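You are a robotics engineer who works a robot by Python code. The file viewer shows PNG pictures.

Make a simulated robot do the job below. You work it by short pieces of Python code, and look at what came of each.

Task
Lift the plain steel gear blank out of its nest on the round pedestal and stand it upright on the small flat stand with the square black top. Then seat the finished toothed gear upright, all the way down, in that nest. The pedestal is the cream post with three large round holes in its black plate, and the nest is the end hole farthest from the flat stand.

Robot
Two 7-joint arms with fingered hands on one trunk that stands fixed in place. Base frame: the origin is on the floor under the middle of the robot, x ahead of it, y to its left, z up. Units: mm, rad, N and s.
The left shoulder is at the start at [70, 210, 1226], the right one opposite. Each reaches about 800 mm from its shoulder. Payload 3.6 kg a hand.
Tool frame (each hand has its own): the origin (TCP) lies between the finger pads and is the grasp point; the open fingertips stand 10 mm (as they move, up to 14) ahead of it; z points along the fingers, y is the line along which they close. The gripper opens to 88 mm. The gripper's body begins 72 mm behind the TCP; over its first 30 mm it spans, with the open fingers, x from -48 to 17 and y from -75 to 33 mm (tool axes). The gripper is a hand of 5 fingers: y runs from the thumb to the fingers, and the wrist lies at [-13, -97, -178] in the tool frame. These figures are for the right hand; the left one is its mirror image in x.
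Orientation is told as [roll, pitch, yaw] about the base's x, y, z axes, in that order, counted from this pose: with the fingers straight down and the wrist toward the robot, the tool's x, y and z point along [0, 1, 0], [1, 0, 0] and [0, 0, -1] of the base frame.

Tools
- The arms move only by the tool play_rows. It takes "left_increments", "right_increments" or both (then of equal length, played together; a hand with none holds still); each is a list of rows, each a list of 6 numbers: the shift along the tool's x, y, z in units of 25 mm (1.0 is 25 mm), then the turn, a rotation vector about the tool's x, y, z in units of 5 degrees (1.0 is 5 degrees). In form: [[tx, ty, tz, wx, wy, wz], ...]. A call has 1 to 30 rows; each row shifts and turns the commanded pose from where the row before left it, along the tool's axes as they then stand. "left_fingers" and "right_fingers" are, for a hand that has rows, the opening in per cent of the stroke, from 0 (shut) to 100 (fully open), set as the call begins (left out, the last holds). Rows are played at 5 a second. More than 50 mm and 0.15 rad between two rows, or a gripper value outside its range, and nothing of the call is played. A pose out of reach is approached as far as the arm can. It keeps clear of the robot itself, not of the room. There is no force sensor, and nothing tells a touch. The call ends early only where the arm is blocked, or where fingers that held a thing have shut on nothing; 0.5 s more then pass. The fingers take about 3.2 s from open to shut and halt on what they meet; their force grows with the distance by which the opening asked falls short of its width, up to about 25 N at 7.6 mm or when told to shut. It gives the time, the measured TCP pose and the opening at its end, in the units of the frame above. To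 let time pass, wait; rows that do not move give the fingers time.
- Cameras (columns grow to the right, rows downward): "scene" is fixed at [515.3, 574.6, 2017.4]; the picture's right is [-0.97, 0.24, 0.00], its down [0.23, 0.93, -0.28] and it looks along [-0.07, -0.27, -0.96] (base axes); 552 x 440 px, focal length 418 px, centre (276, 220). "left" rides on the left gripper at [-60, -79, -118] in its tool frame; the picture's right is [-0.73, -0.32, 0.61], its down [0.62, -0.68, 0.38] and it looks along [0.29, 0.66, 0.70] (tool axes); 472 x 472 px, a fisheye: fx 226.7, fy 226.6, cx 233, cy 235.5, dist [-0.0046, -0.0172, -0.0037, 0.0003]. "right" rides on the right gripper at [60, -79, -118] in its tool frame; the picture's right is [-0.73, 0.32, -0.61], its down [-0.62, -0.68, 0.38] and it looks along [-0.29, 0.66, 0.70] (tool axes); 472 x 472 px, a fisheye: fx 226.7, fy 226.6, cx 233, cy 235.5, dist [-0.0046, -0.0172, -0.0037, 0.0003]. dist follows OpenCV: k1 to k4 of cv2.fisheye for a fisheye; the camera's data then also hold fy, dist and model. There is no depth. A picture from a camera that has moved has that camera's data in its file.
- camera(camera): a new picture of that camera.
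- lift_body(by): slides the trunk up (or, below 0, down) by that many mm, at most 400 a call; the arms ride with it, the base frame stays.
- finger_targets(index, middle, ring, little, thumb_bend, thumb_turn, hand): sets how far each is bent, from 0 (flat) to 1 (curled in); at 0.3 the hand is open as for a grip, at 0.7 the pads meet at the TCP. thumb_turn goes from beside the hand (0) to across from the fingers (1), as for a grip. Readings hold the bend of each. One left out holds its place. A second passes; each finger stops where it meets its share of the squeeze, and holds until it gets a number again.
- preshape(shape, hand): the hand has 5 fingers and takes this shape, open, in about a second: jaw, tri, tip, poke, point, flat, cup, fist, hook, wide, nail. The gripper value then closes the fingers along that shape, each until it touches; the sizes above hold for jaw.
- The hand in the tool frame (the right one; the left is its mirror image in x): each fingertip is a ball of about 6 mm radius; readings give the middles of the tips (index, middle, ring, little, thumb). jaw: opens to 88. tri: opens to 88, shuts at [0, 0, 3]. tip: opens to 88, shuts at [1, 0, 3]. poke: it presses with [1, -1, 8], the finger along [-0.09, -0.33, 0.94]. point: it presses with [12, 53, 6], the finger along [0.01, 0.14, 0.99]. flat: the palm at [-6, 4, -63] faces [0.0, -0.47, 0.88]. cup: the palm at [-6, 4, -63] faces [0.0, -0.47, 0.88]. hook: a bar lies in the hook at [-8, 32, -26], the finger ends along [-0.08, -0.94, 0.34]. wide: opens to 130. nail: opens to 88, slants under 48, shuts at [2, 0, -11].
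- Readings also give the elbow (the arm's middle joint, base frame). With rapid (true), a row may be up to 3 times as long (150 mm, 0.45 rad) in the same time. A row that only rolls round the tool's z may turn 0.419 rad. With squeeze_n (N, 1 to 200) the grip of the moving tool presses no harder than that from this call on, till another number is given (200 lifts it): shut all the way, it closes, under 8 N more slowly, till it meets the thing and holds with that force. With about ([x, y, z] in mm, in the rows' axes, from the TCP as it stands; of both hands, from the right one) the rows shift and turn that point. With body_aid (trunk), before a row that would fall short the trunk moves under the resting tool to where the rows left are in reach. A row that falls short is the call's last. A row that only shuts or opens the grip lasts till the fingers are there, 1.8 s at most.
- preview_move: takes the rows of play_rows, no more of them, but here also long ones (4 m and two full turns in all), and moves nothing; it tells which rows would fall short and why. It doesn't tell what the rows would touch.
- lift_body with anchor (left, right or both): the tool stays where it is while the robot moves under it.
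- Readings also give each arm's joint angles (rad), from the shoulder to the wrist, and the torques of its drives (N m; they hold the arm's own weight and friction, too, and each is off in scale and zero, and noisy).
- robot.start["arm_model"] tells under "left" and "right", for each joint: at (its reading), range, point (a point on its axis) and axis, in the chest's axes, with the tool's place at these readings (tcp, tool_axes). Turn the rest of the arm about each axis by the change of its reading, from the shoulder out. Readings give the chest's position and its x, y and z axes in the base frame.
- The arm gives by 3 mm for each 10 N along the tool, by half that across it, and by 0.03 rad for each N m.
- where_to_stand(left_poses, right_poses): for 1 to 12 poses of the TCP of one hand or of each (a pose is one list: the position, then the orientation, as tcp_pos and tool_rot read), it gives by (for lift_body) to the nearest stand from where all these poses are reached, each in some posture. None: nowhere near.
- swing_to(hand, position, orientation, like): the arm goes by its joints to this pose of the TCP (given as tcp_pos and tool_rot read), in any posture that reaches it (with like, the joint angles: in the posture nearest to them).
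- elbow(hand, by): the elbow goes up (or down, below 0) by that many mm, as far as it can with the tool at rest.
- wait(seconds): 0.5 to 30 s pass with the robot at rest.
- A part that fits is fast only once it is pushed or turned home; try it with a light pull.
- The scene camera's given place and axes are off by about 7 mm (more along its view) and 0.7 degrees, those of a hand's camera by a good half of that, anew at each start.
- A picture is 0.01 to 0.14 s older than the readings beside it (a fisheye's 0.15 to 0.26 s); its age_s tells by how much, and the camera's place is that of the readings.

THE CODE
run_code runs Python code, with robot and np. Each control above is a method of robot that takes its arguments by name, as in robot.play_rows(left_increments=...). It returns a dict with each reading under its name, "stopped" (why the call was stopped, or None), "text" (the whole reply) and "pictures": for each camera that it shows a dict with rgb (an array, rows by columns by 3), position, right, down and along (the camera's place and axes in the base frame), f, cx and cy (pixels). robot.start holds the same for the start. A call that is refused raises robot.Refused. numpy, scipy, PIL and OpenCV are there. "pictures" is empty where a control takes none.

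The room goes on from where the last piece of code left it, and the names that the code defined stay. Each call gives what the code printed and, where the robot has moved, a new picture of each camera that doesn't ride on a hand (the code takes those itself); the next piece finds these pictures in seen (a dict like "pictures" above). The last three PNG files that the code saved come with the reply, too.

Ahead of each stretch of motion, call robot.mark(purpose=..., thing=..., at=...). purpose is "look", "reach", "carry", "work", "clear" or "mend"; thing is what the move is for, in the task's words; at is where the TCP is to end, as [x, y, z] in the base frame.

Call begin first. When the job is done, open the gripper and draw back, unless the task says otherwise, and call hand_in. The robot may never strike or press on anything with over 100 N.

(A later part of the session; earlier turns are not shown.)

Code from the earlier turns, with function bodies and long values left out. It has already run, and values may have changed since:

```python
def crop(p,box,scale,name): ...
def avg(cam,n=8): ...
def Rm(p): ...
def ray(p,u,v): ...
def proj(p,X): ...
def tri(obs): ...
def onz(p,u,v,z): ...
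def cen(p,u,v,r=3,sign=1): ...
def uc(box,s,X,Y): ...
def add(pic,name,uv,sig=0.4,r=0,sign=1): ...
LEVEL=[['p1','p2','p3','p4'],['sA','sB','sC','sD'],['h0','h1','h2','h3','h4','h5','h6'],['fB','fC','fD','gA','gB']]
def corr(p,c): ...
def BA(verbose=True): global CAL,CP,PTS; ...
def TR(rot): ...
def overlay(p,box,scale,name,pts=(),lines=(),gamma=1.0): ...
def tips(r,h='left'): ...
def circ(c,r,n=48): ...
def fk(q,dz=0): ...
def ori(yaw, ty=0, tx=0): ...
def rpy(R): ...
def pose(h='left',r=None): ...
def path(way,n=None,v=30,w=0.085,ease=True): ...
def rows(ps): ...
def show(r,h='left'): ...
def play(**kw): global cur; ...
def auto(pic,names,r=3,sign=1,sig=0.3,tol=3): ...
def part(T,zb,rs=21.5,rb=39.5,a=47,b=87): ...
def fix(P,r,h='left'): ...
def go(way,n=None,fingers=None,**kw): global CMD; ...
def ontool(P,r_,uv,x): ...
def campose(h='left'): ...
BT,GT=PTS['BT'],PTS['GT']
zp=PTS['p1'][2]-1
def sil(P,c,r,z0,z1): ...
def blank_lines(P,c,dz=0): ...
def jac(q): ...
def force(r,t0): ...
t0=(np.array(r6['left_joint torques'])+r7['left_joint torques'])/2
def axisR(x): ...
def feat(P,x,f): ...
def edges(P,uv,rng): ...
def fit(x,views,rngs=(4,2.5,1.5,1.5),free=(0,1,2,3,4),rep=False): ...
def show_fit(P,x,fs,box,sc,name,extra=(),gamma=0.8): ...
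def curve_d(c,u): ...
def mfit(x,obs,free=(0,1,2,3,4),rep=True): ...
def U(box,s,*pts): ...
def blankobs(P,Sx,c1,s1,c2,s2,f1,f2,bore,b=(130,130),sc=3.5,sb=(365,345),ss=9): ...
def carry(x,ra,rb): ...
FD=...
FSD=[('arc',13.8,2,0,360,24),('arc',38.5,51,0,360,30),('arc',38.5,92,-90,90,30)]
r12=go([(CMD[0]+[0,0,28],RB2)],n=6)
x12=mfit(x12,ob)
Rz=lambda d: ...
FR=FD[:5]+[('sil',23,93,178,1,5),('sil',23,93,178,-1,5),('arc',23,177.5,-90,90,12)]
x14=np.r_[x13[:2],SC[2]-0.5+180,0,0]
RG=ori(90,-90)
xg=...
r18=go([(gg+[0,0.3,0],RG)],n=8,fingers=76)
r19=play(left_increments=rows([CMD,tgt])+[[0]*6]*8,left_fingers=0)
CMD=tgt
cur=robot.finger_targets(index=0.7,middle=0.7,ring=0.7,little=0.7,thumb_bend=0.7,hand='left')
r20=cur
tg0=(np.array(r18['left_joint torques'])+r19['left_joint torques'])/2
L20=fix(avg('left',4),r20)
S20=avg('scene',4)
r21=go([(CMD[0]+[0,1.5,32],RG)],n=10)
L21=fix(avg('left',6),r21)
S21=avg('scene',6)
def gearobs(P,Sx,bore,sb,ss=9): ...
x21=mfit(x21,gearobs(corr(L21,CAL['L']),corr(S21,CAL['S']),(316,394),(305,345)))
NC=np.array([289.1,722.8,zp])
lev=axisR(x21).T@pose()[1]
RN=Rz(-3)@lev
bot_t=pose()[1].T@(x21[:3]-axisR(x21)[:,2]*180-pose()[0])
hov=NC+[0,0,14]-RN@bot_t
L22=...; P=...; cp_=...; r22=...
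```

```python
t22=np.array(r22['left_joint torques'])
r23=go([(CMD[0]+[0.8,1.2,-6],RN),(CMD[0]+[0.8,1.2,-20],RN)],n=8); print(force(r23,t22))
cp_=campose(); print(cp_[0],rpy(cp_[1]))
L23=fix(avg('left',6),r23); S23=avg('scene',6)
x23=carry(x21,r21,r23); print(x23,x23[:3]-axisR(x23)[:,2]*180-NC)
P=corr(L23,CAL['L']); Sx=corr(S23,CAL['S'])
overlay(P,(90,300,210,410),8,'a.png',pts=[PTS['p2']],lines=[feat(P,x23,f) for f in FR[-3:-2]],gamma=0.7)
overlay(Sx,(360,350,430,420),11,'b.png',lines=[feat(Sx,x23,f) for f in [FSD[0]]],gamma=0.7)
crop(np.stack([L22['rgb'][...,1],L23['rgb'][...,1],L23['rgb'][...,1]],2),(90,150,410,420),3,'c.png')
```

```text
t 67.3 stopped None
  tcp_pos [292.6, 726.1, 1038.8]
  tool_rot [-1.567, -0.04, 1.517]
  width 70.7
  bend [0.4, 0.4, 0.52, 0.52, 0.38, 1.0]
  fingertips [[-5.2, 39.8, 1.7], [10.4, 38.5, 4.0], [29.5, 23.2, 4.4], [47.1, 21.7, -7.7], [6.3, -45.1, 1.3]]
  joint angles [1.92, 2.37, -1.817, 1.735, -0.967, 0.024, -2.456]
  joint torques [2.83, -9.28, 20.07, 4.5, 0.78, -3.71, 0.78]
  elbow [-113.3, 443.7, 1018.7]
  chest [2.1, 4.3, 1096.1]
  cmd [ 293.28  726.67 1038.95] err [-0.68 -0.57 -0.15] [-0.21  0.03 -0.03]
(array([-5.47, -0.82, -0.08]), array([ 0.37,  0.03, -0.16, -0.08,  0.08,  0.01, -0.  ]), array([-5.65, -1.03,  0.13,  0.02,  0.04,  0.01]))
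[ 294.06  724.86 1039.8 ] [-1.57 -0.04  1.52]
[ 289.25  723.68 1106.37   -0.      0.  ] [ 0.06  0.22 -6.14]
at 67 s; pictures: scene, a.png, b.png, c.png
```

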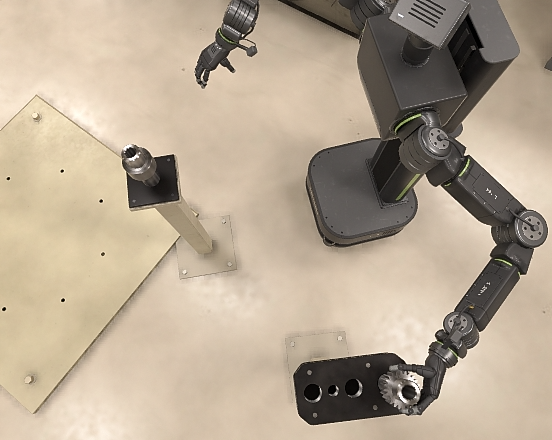

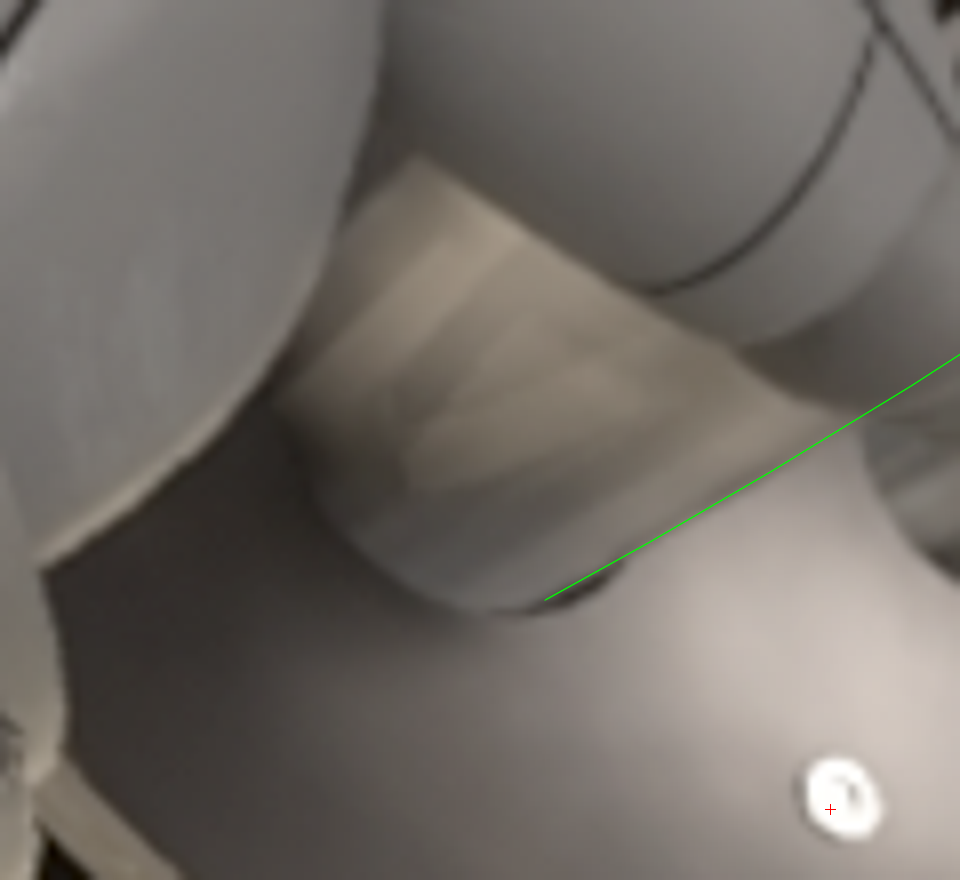

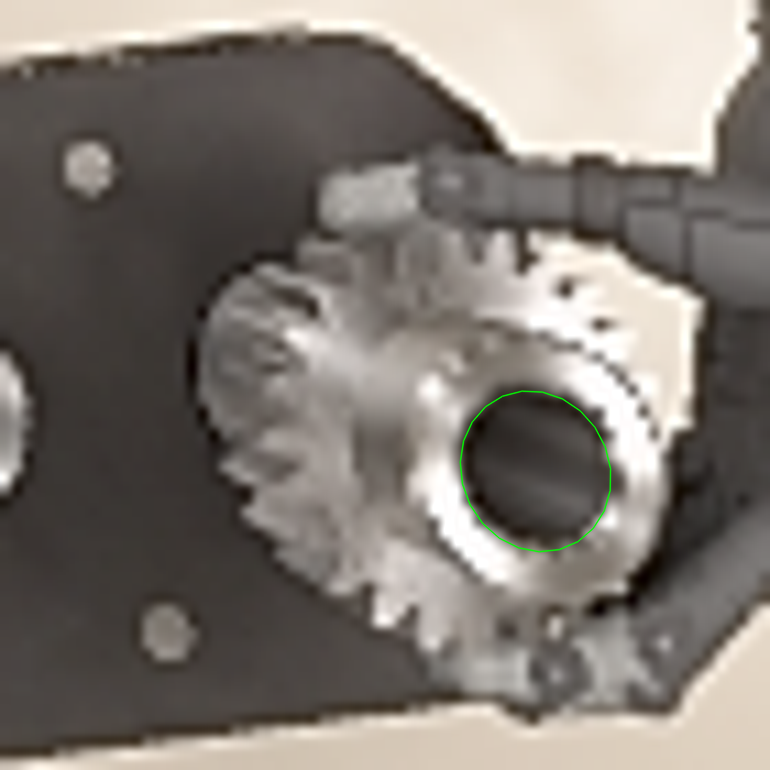

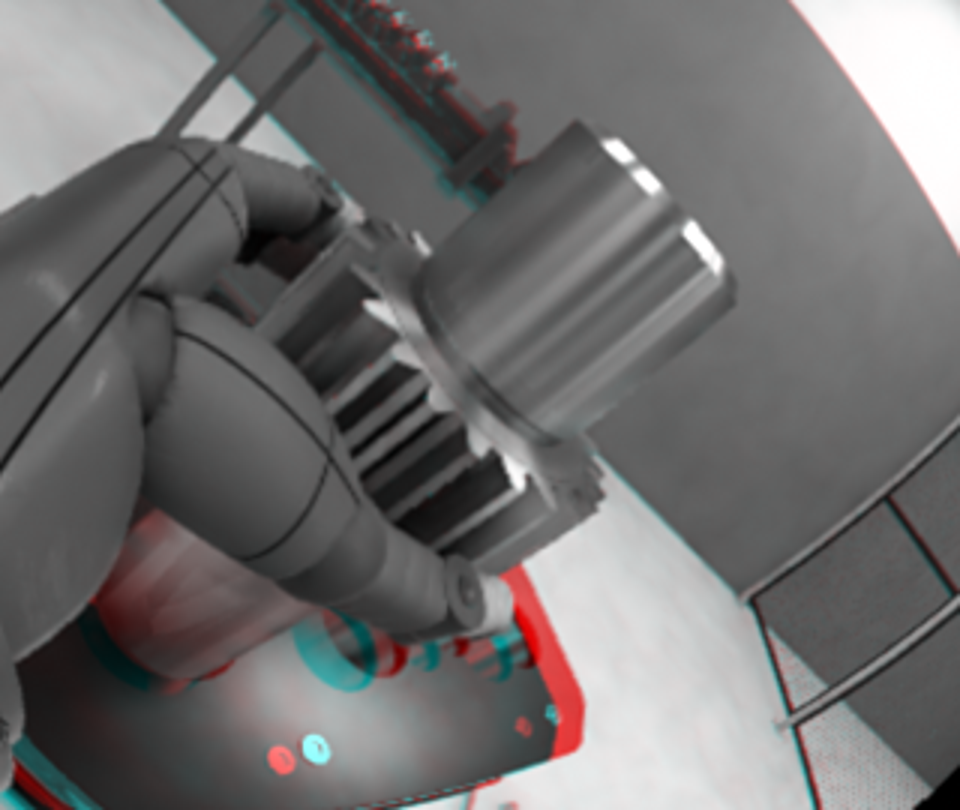

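```python
steps=np.cumsum([0,3,6,7,7,7,6,4,3,2.5,2.5,2,1.5,1])
ps=[(CMD[0]+[0.3*s_/52,-0.3*s_/52,-s_],CMD[1]) for s_ in steps]
pv=robot.preview_move(left_increments=rows(ps))['text']; print(pv)
t23=np.array(r23['left_joint torques'])
if 'every row' in pv:
    r24=play(left_increments=rows(ps)); CMD=ps[-1]; show(r24); print(CMD[0],force(r24,t23))
    cp_=campose(); print(cp_[0],rpy(cp_[1])); print(tips(r24))
    L24=fix(avg('left',6),r24); S24=avg('scene',6)
    xs=np.r_[BT[:2],1063,0,0]
    P=corr(L24,CAL['L']); Sx=corr(S24,CAL['S'])
    overlay(P,(90,150,410,440),3.2,'a.png',pts=[PTS[k] for k in LEVEL[0]],lines=[feat(P,xs,f) for f in FD[:5]],gamma=0.8)
    overlay(Sx,(360,350,430,420),11,'b.png',lines=[feat(Sx,xs,f) for f in [FSD[0]]],gamma=0.7)
```

```text
every row is in reach
left fingertips at the last pose, as now bent (base frame): [[298.0, 765.0, 992.0], [300.0, 765.0, 976.0], [299.0, 750.0, 956.0], [287.0, 750.0, 939.0], [292.0, 681.0, 976.0]]
t 70.3 stopped None
  tcp_pos [291.6, 725.6, 991.9]
  tool_rot [-1.571, -0.055, 1.517]
  width 70.2
  bend [0.4, 0.4, 0.52, 0.53, 0.38, 1.0]
  fingertips [[-7.1, 39.6, 2.0], [8.7, 38.6, 4.0], [27.7, 23.6, 4.5], [44.4, 21.2, -8.7], [3.4, -44.7, 1.7]]
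  joint angles [2.222, 2.442, -1.951, 1.665, -1.052, 0.138, -2.601]
  joint torques [-1.83, -7.96, 4.87, 3.38, 0.37, 0.24, 0.26]
  elbow [-96.4, 430.0, 955.2]
  chest [1.0, 1.4, 1096.1]
[293.59 726.37 986.45] (array([-10.47,   5.25,  21.07]), array([-1.1 , -0.37, -2.96, -0.97,  0.69, -0.01,  0.24]), array([-15.46,   1.6 ,  25.09,   0.29,   0.56,  -0.09]))
[293.51 725.24 992.09] [-1.57 -0.06  1.52]
[[ 295.7   764.59 1001.17]
 [ 297.69  764.35  985.34]
 [ 297.45  750.41  965.54]
 [ 284.19  749.64  948.73]
 [ 290.91  681.13  986.05]]
at 70 s; pictures: scene, a.png, b.png
```

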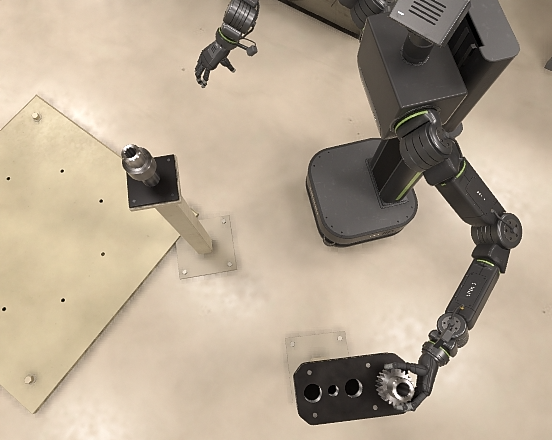

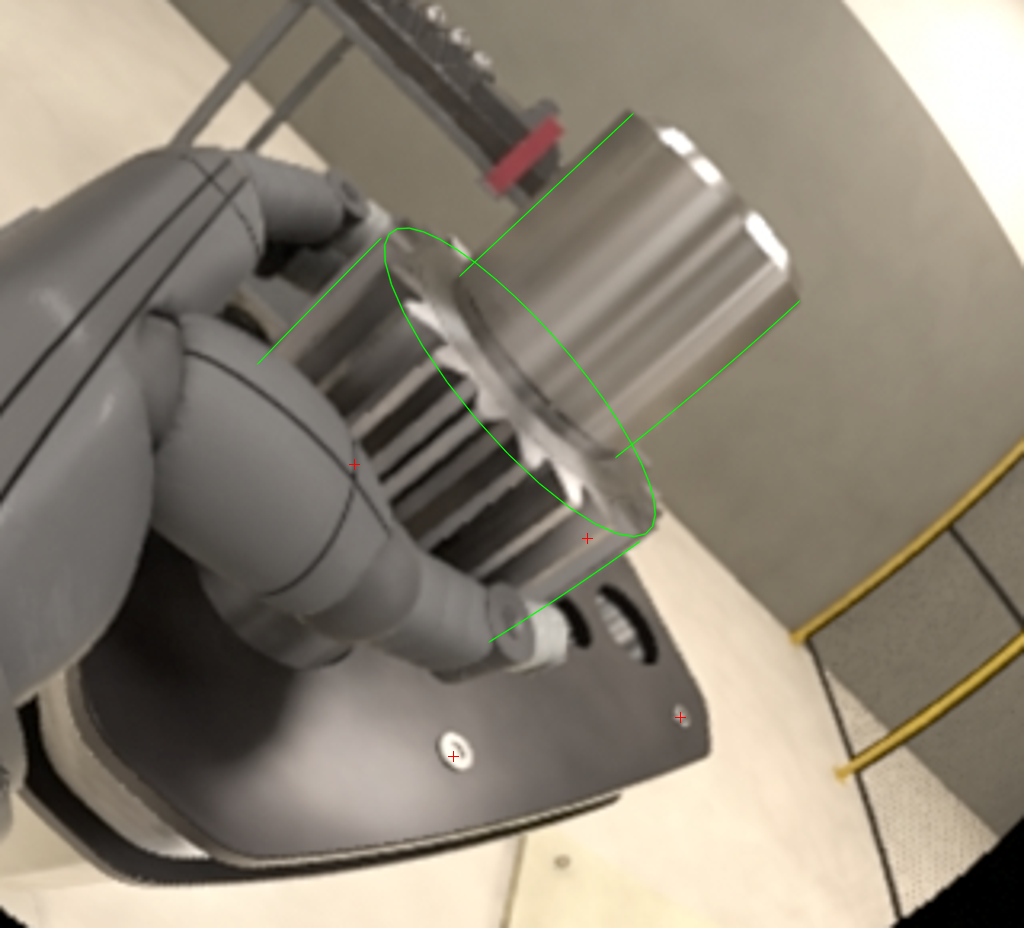

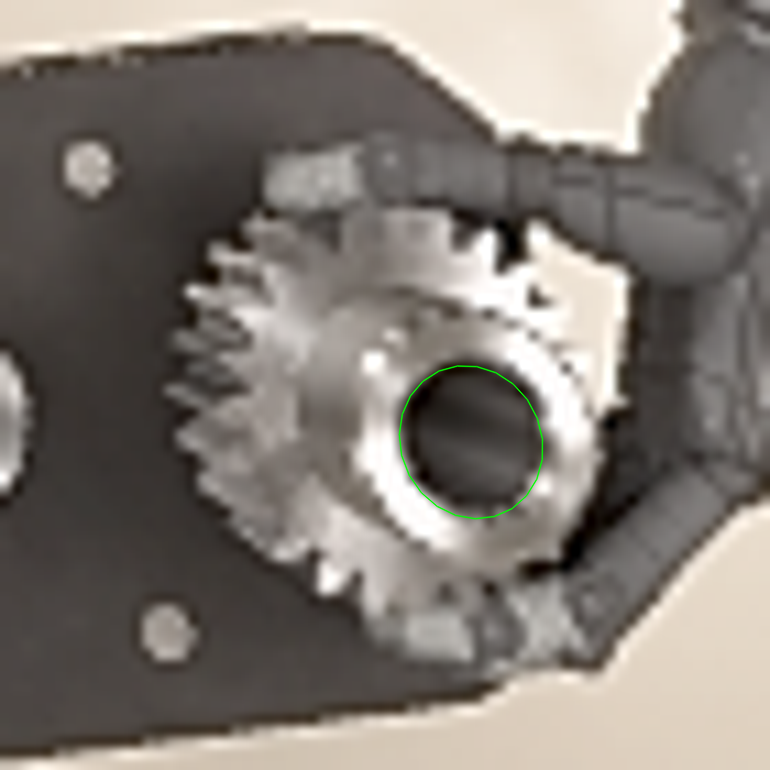

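```python
endp=np.array([195,715,1120.])
robot.mark(purpose='clear',thing='finished toothed gear',at=[float(x) for x in endp])
tgt=(CMD[0]+[-1,-0.5,1.5],CMD[1])
r25=play(left_increments=rows([CMD,tgt])+[[0]*6]*6,left_fingers=92); CMD=tgt; show(r25); print(tips(r25))
way=[(CMD[0]-RN[:,2]*50+[0,0,25],RN),(endp,ori(87,-80))]
print(robot.preview_move(left_increments=rows(path([CMD]+way,n=11)))['text'])
L25=fix(avg('left',4),r25); S25=avg('scene',4)
P=corr(L25,CAL['L']); Sx=corr(S25,CAL['S'])
overlay(P,(90,150,410,440),3.2,'a.png',pts=[PTS[k] for k in LEVEL[0]],lines=[feat(P,xs,f) for f in FD[:5]],gamma=0.8)
overlay(Sx,(355,345,440,430),9,'b.png',lines=[feat(Sx,xs,f) for f in [FSD[0]]],gamma=0.7)
```

```text
t 72.8 stopped None
  tcp_pos [291.1, 726.1, 986.9]
  tool_rot [-1.566, -0.039, 1.518]
  width 120.2
  bend [0.18, 0.19, 0.17, 0.06, 0.0, 1.0]
  fingertips [[-5.6, 65.3, -7.7], [9.0, 66.1, -6.8], [22.4, 66.0, -10.0], [36.7, 62.1, -27.7], [0.6, -66.2, -8.2]]
  joint angles [2.224, 2.44, -1.962, 1.655, -1.051, 0.143, -2.597]
  joint torques [-1.8, -8.25, 5.99, 2.61, 0.03, -0.49, -0.02]
  elbow [-93.2, 429.7, 953.6]
  chest [1.2, 1.2, 1095.2]
[[286.87 791.44 995.08]
 [287.77 792.77 980.52]
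 [284.53 793.36 967.14]
 [266.61 790.96 952.78]
 [279.42 660.5  983.76]]
every row is in reach
left fingertips at the last pose, as now bent (base frame): [[191.0, 779.0, 1125.0], [190.0, 780.0, 1111.0], [184.0, 781.0, 1098.0], [165.0, 778.0, 1087.0], [183.0, 648.0, 1120.0]]
at 73 s; pictures: scene, a.png, b.png
```

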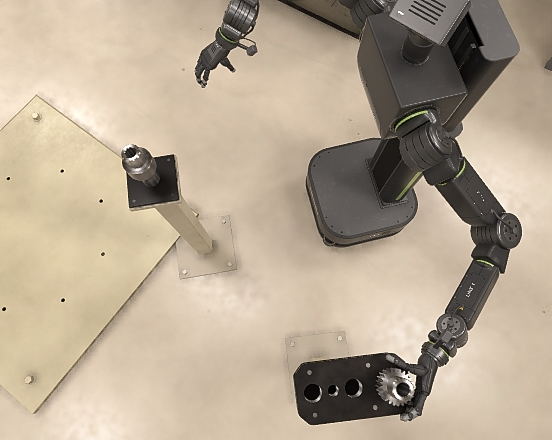

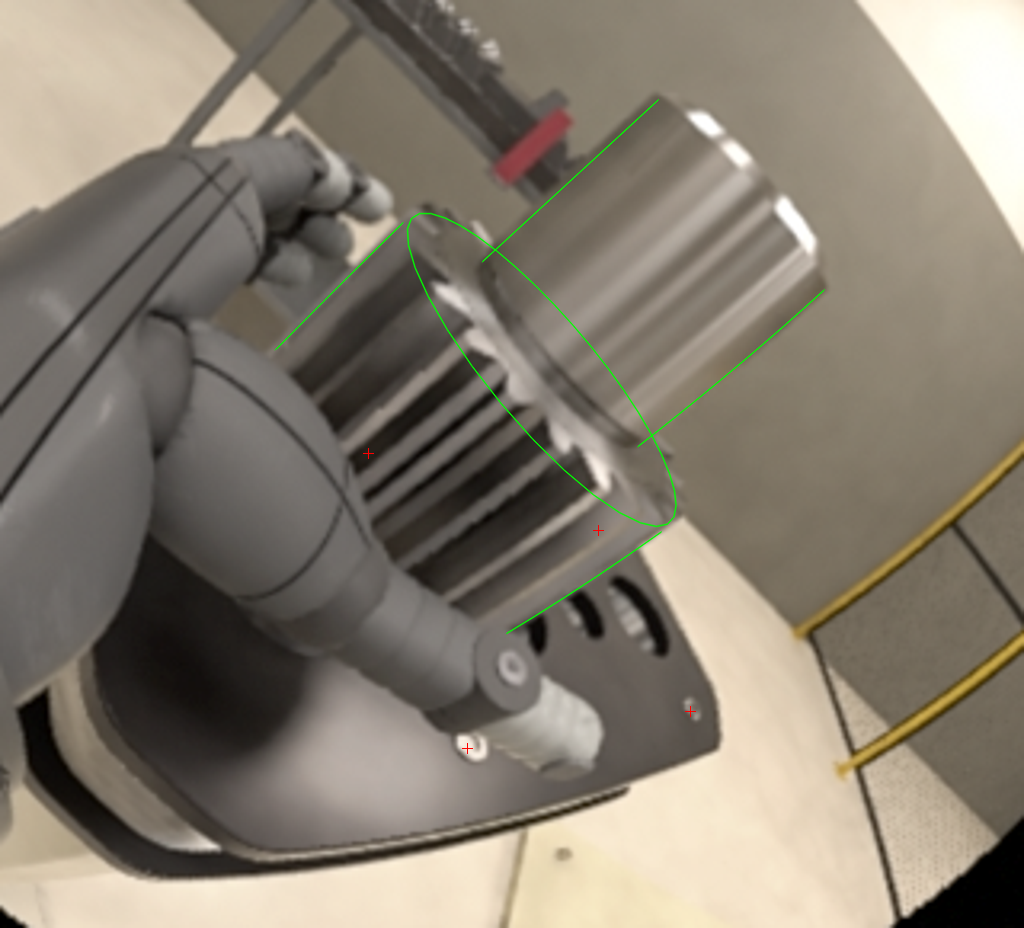

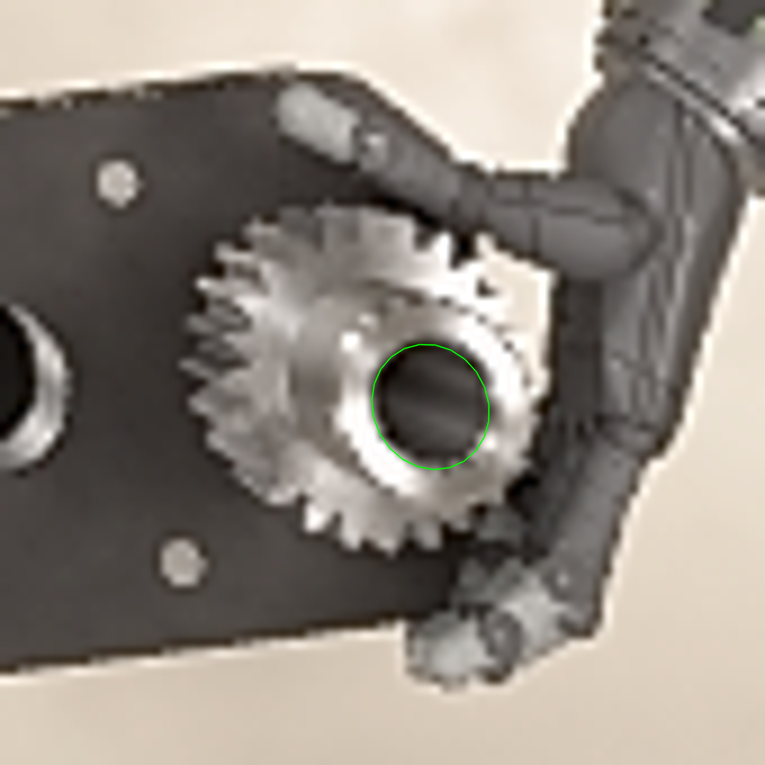

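```python
r26=go(way,n=11)
L26=fix(avg('left',6),r26); S26=avg('scene',6); R26=fix(avg('right',6),r26,'right')
P=corr(L26,CAL['L']); Sx=corr(S26,CAL['S'])
overlay(P,(110,270,330,470),4.5,'a.png',pts=[PTS[k] for k in LEVEL[0]],lines=[feat(P,xs,f) for f in FD[:5]+[FSD[0]]],gamma=0.8)
overlay(Sx,(280,335,440,435),6,'b.png',lines=[feat(Sx,xs,f) for f in [FSD[0]]],gamma=0.8)
overlay(corr(R26,CAL['R']),(130,0,300,140),5,'c.png',lines=[feat(corr(R26,CAL['R']),x14+[0,1.5,0,0,0],f) for f in FR],gamma=0.8)
```

```text
t 75.5 stopped None
  tcp_pos [195.5, 714.2, 1119.0]
  tool_rot [-1.4, 0.001, 1.518]
  width 120.2
  bend [0.18, 0.19, 0.17, 0.06, 0.0, 1.0]
  fingertips [[-5.6, 65.3, -7.7], [9.0, 66.1, -6.8], [22.4, 66.0, -10.0], [36.7, 62.1, -27.7], [0.6, -66.2, -8.2]]
  joint angles [1.653, 2.56, -1.435, 1.784, -1.087, 0.375, -2.183]
  joint torques [-5.62, -1.04, 7.18, 0.56, 0.03, -0.61, 0.01]
  elbow [-174.2, 402.9, 1080.8]
  chest [0.6, -0.3, 1098.6]
  cmd [ 195.  715. 1120.] err [ 0.5 -0.8 -1. ] [-0.07 -0.21 -0.02]
at 76 s; pictures: scene, a.png, b.png, c.png
```

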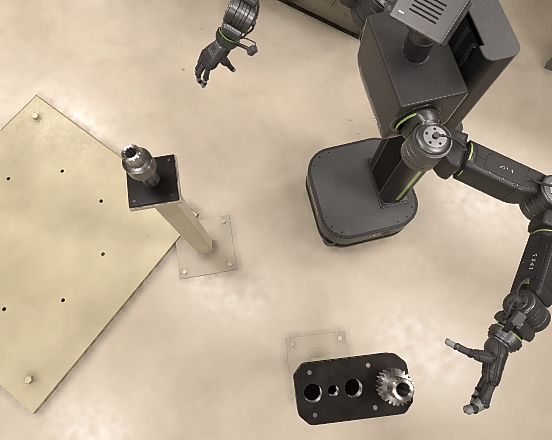

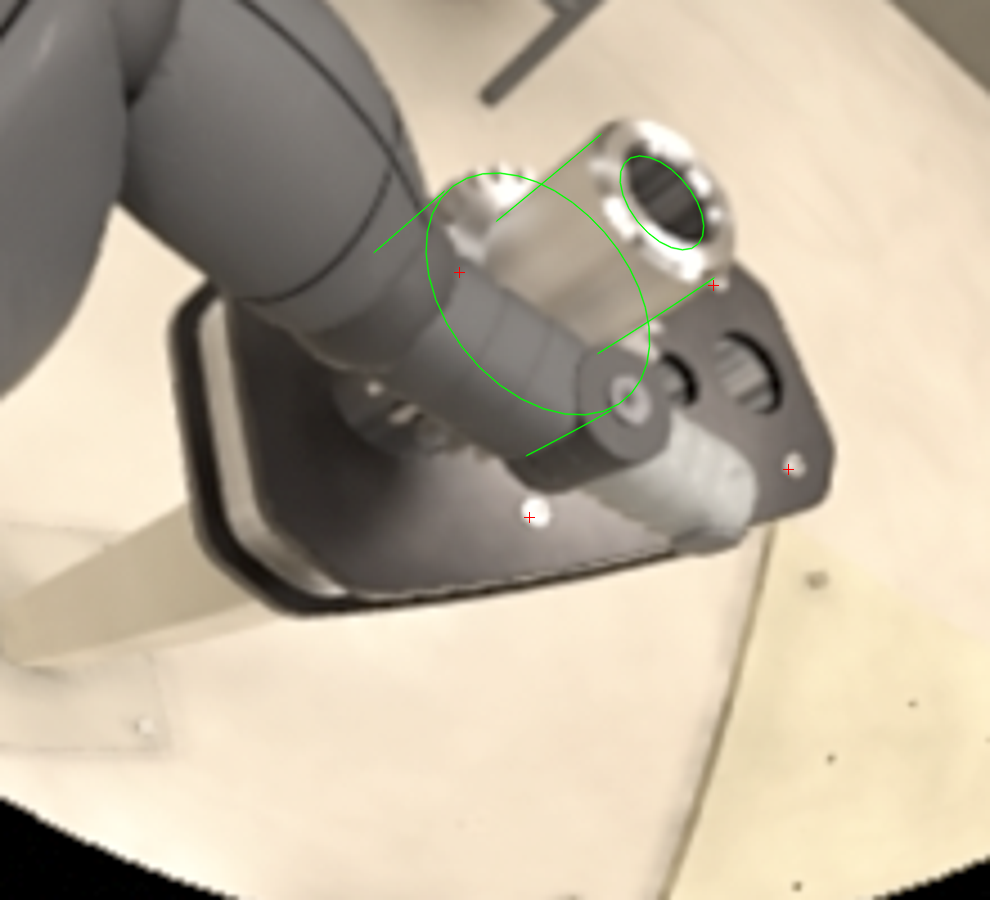

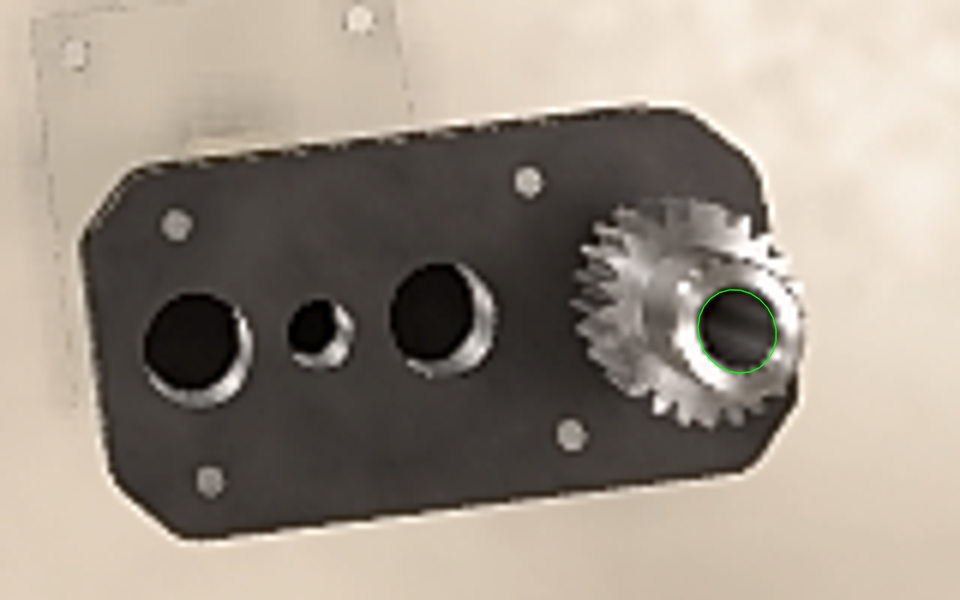

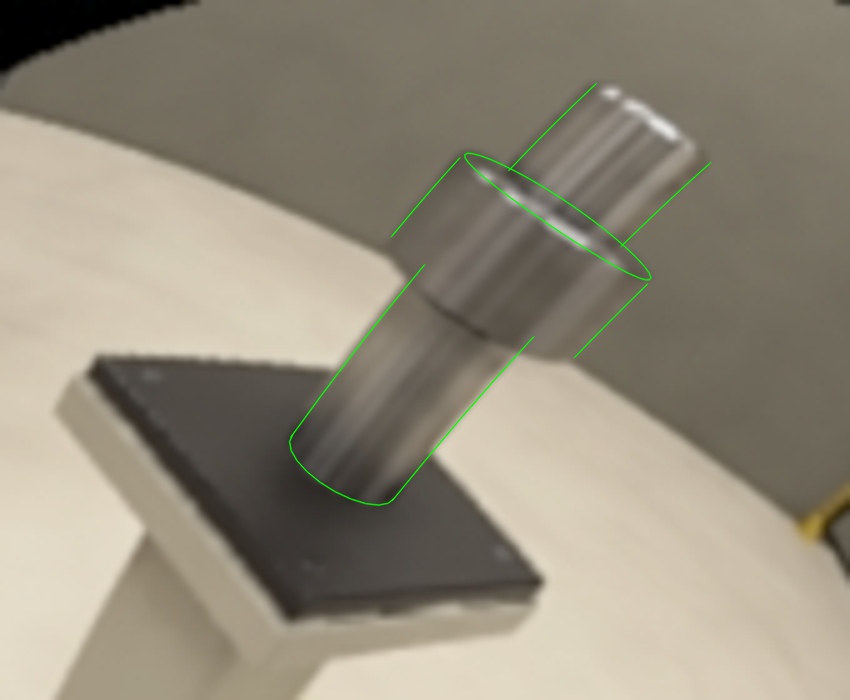

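Request:
hand_in()

```text
Handed in.
```

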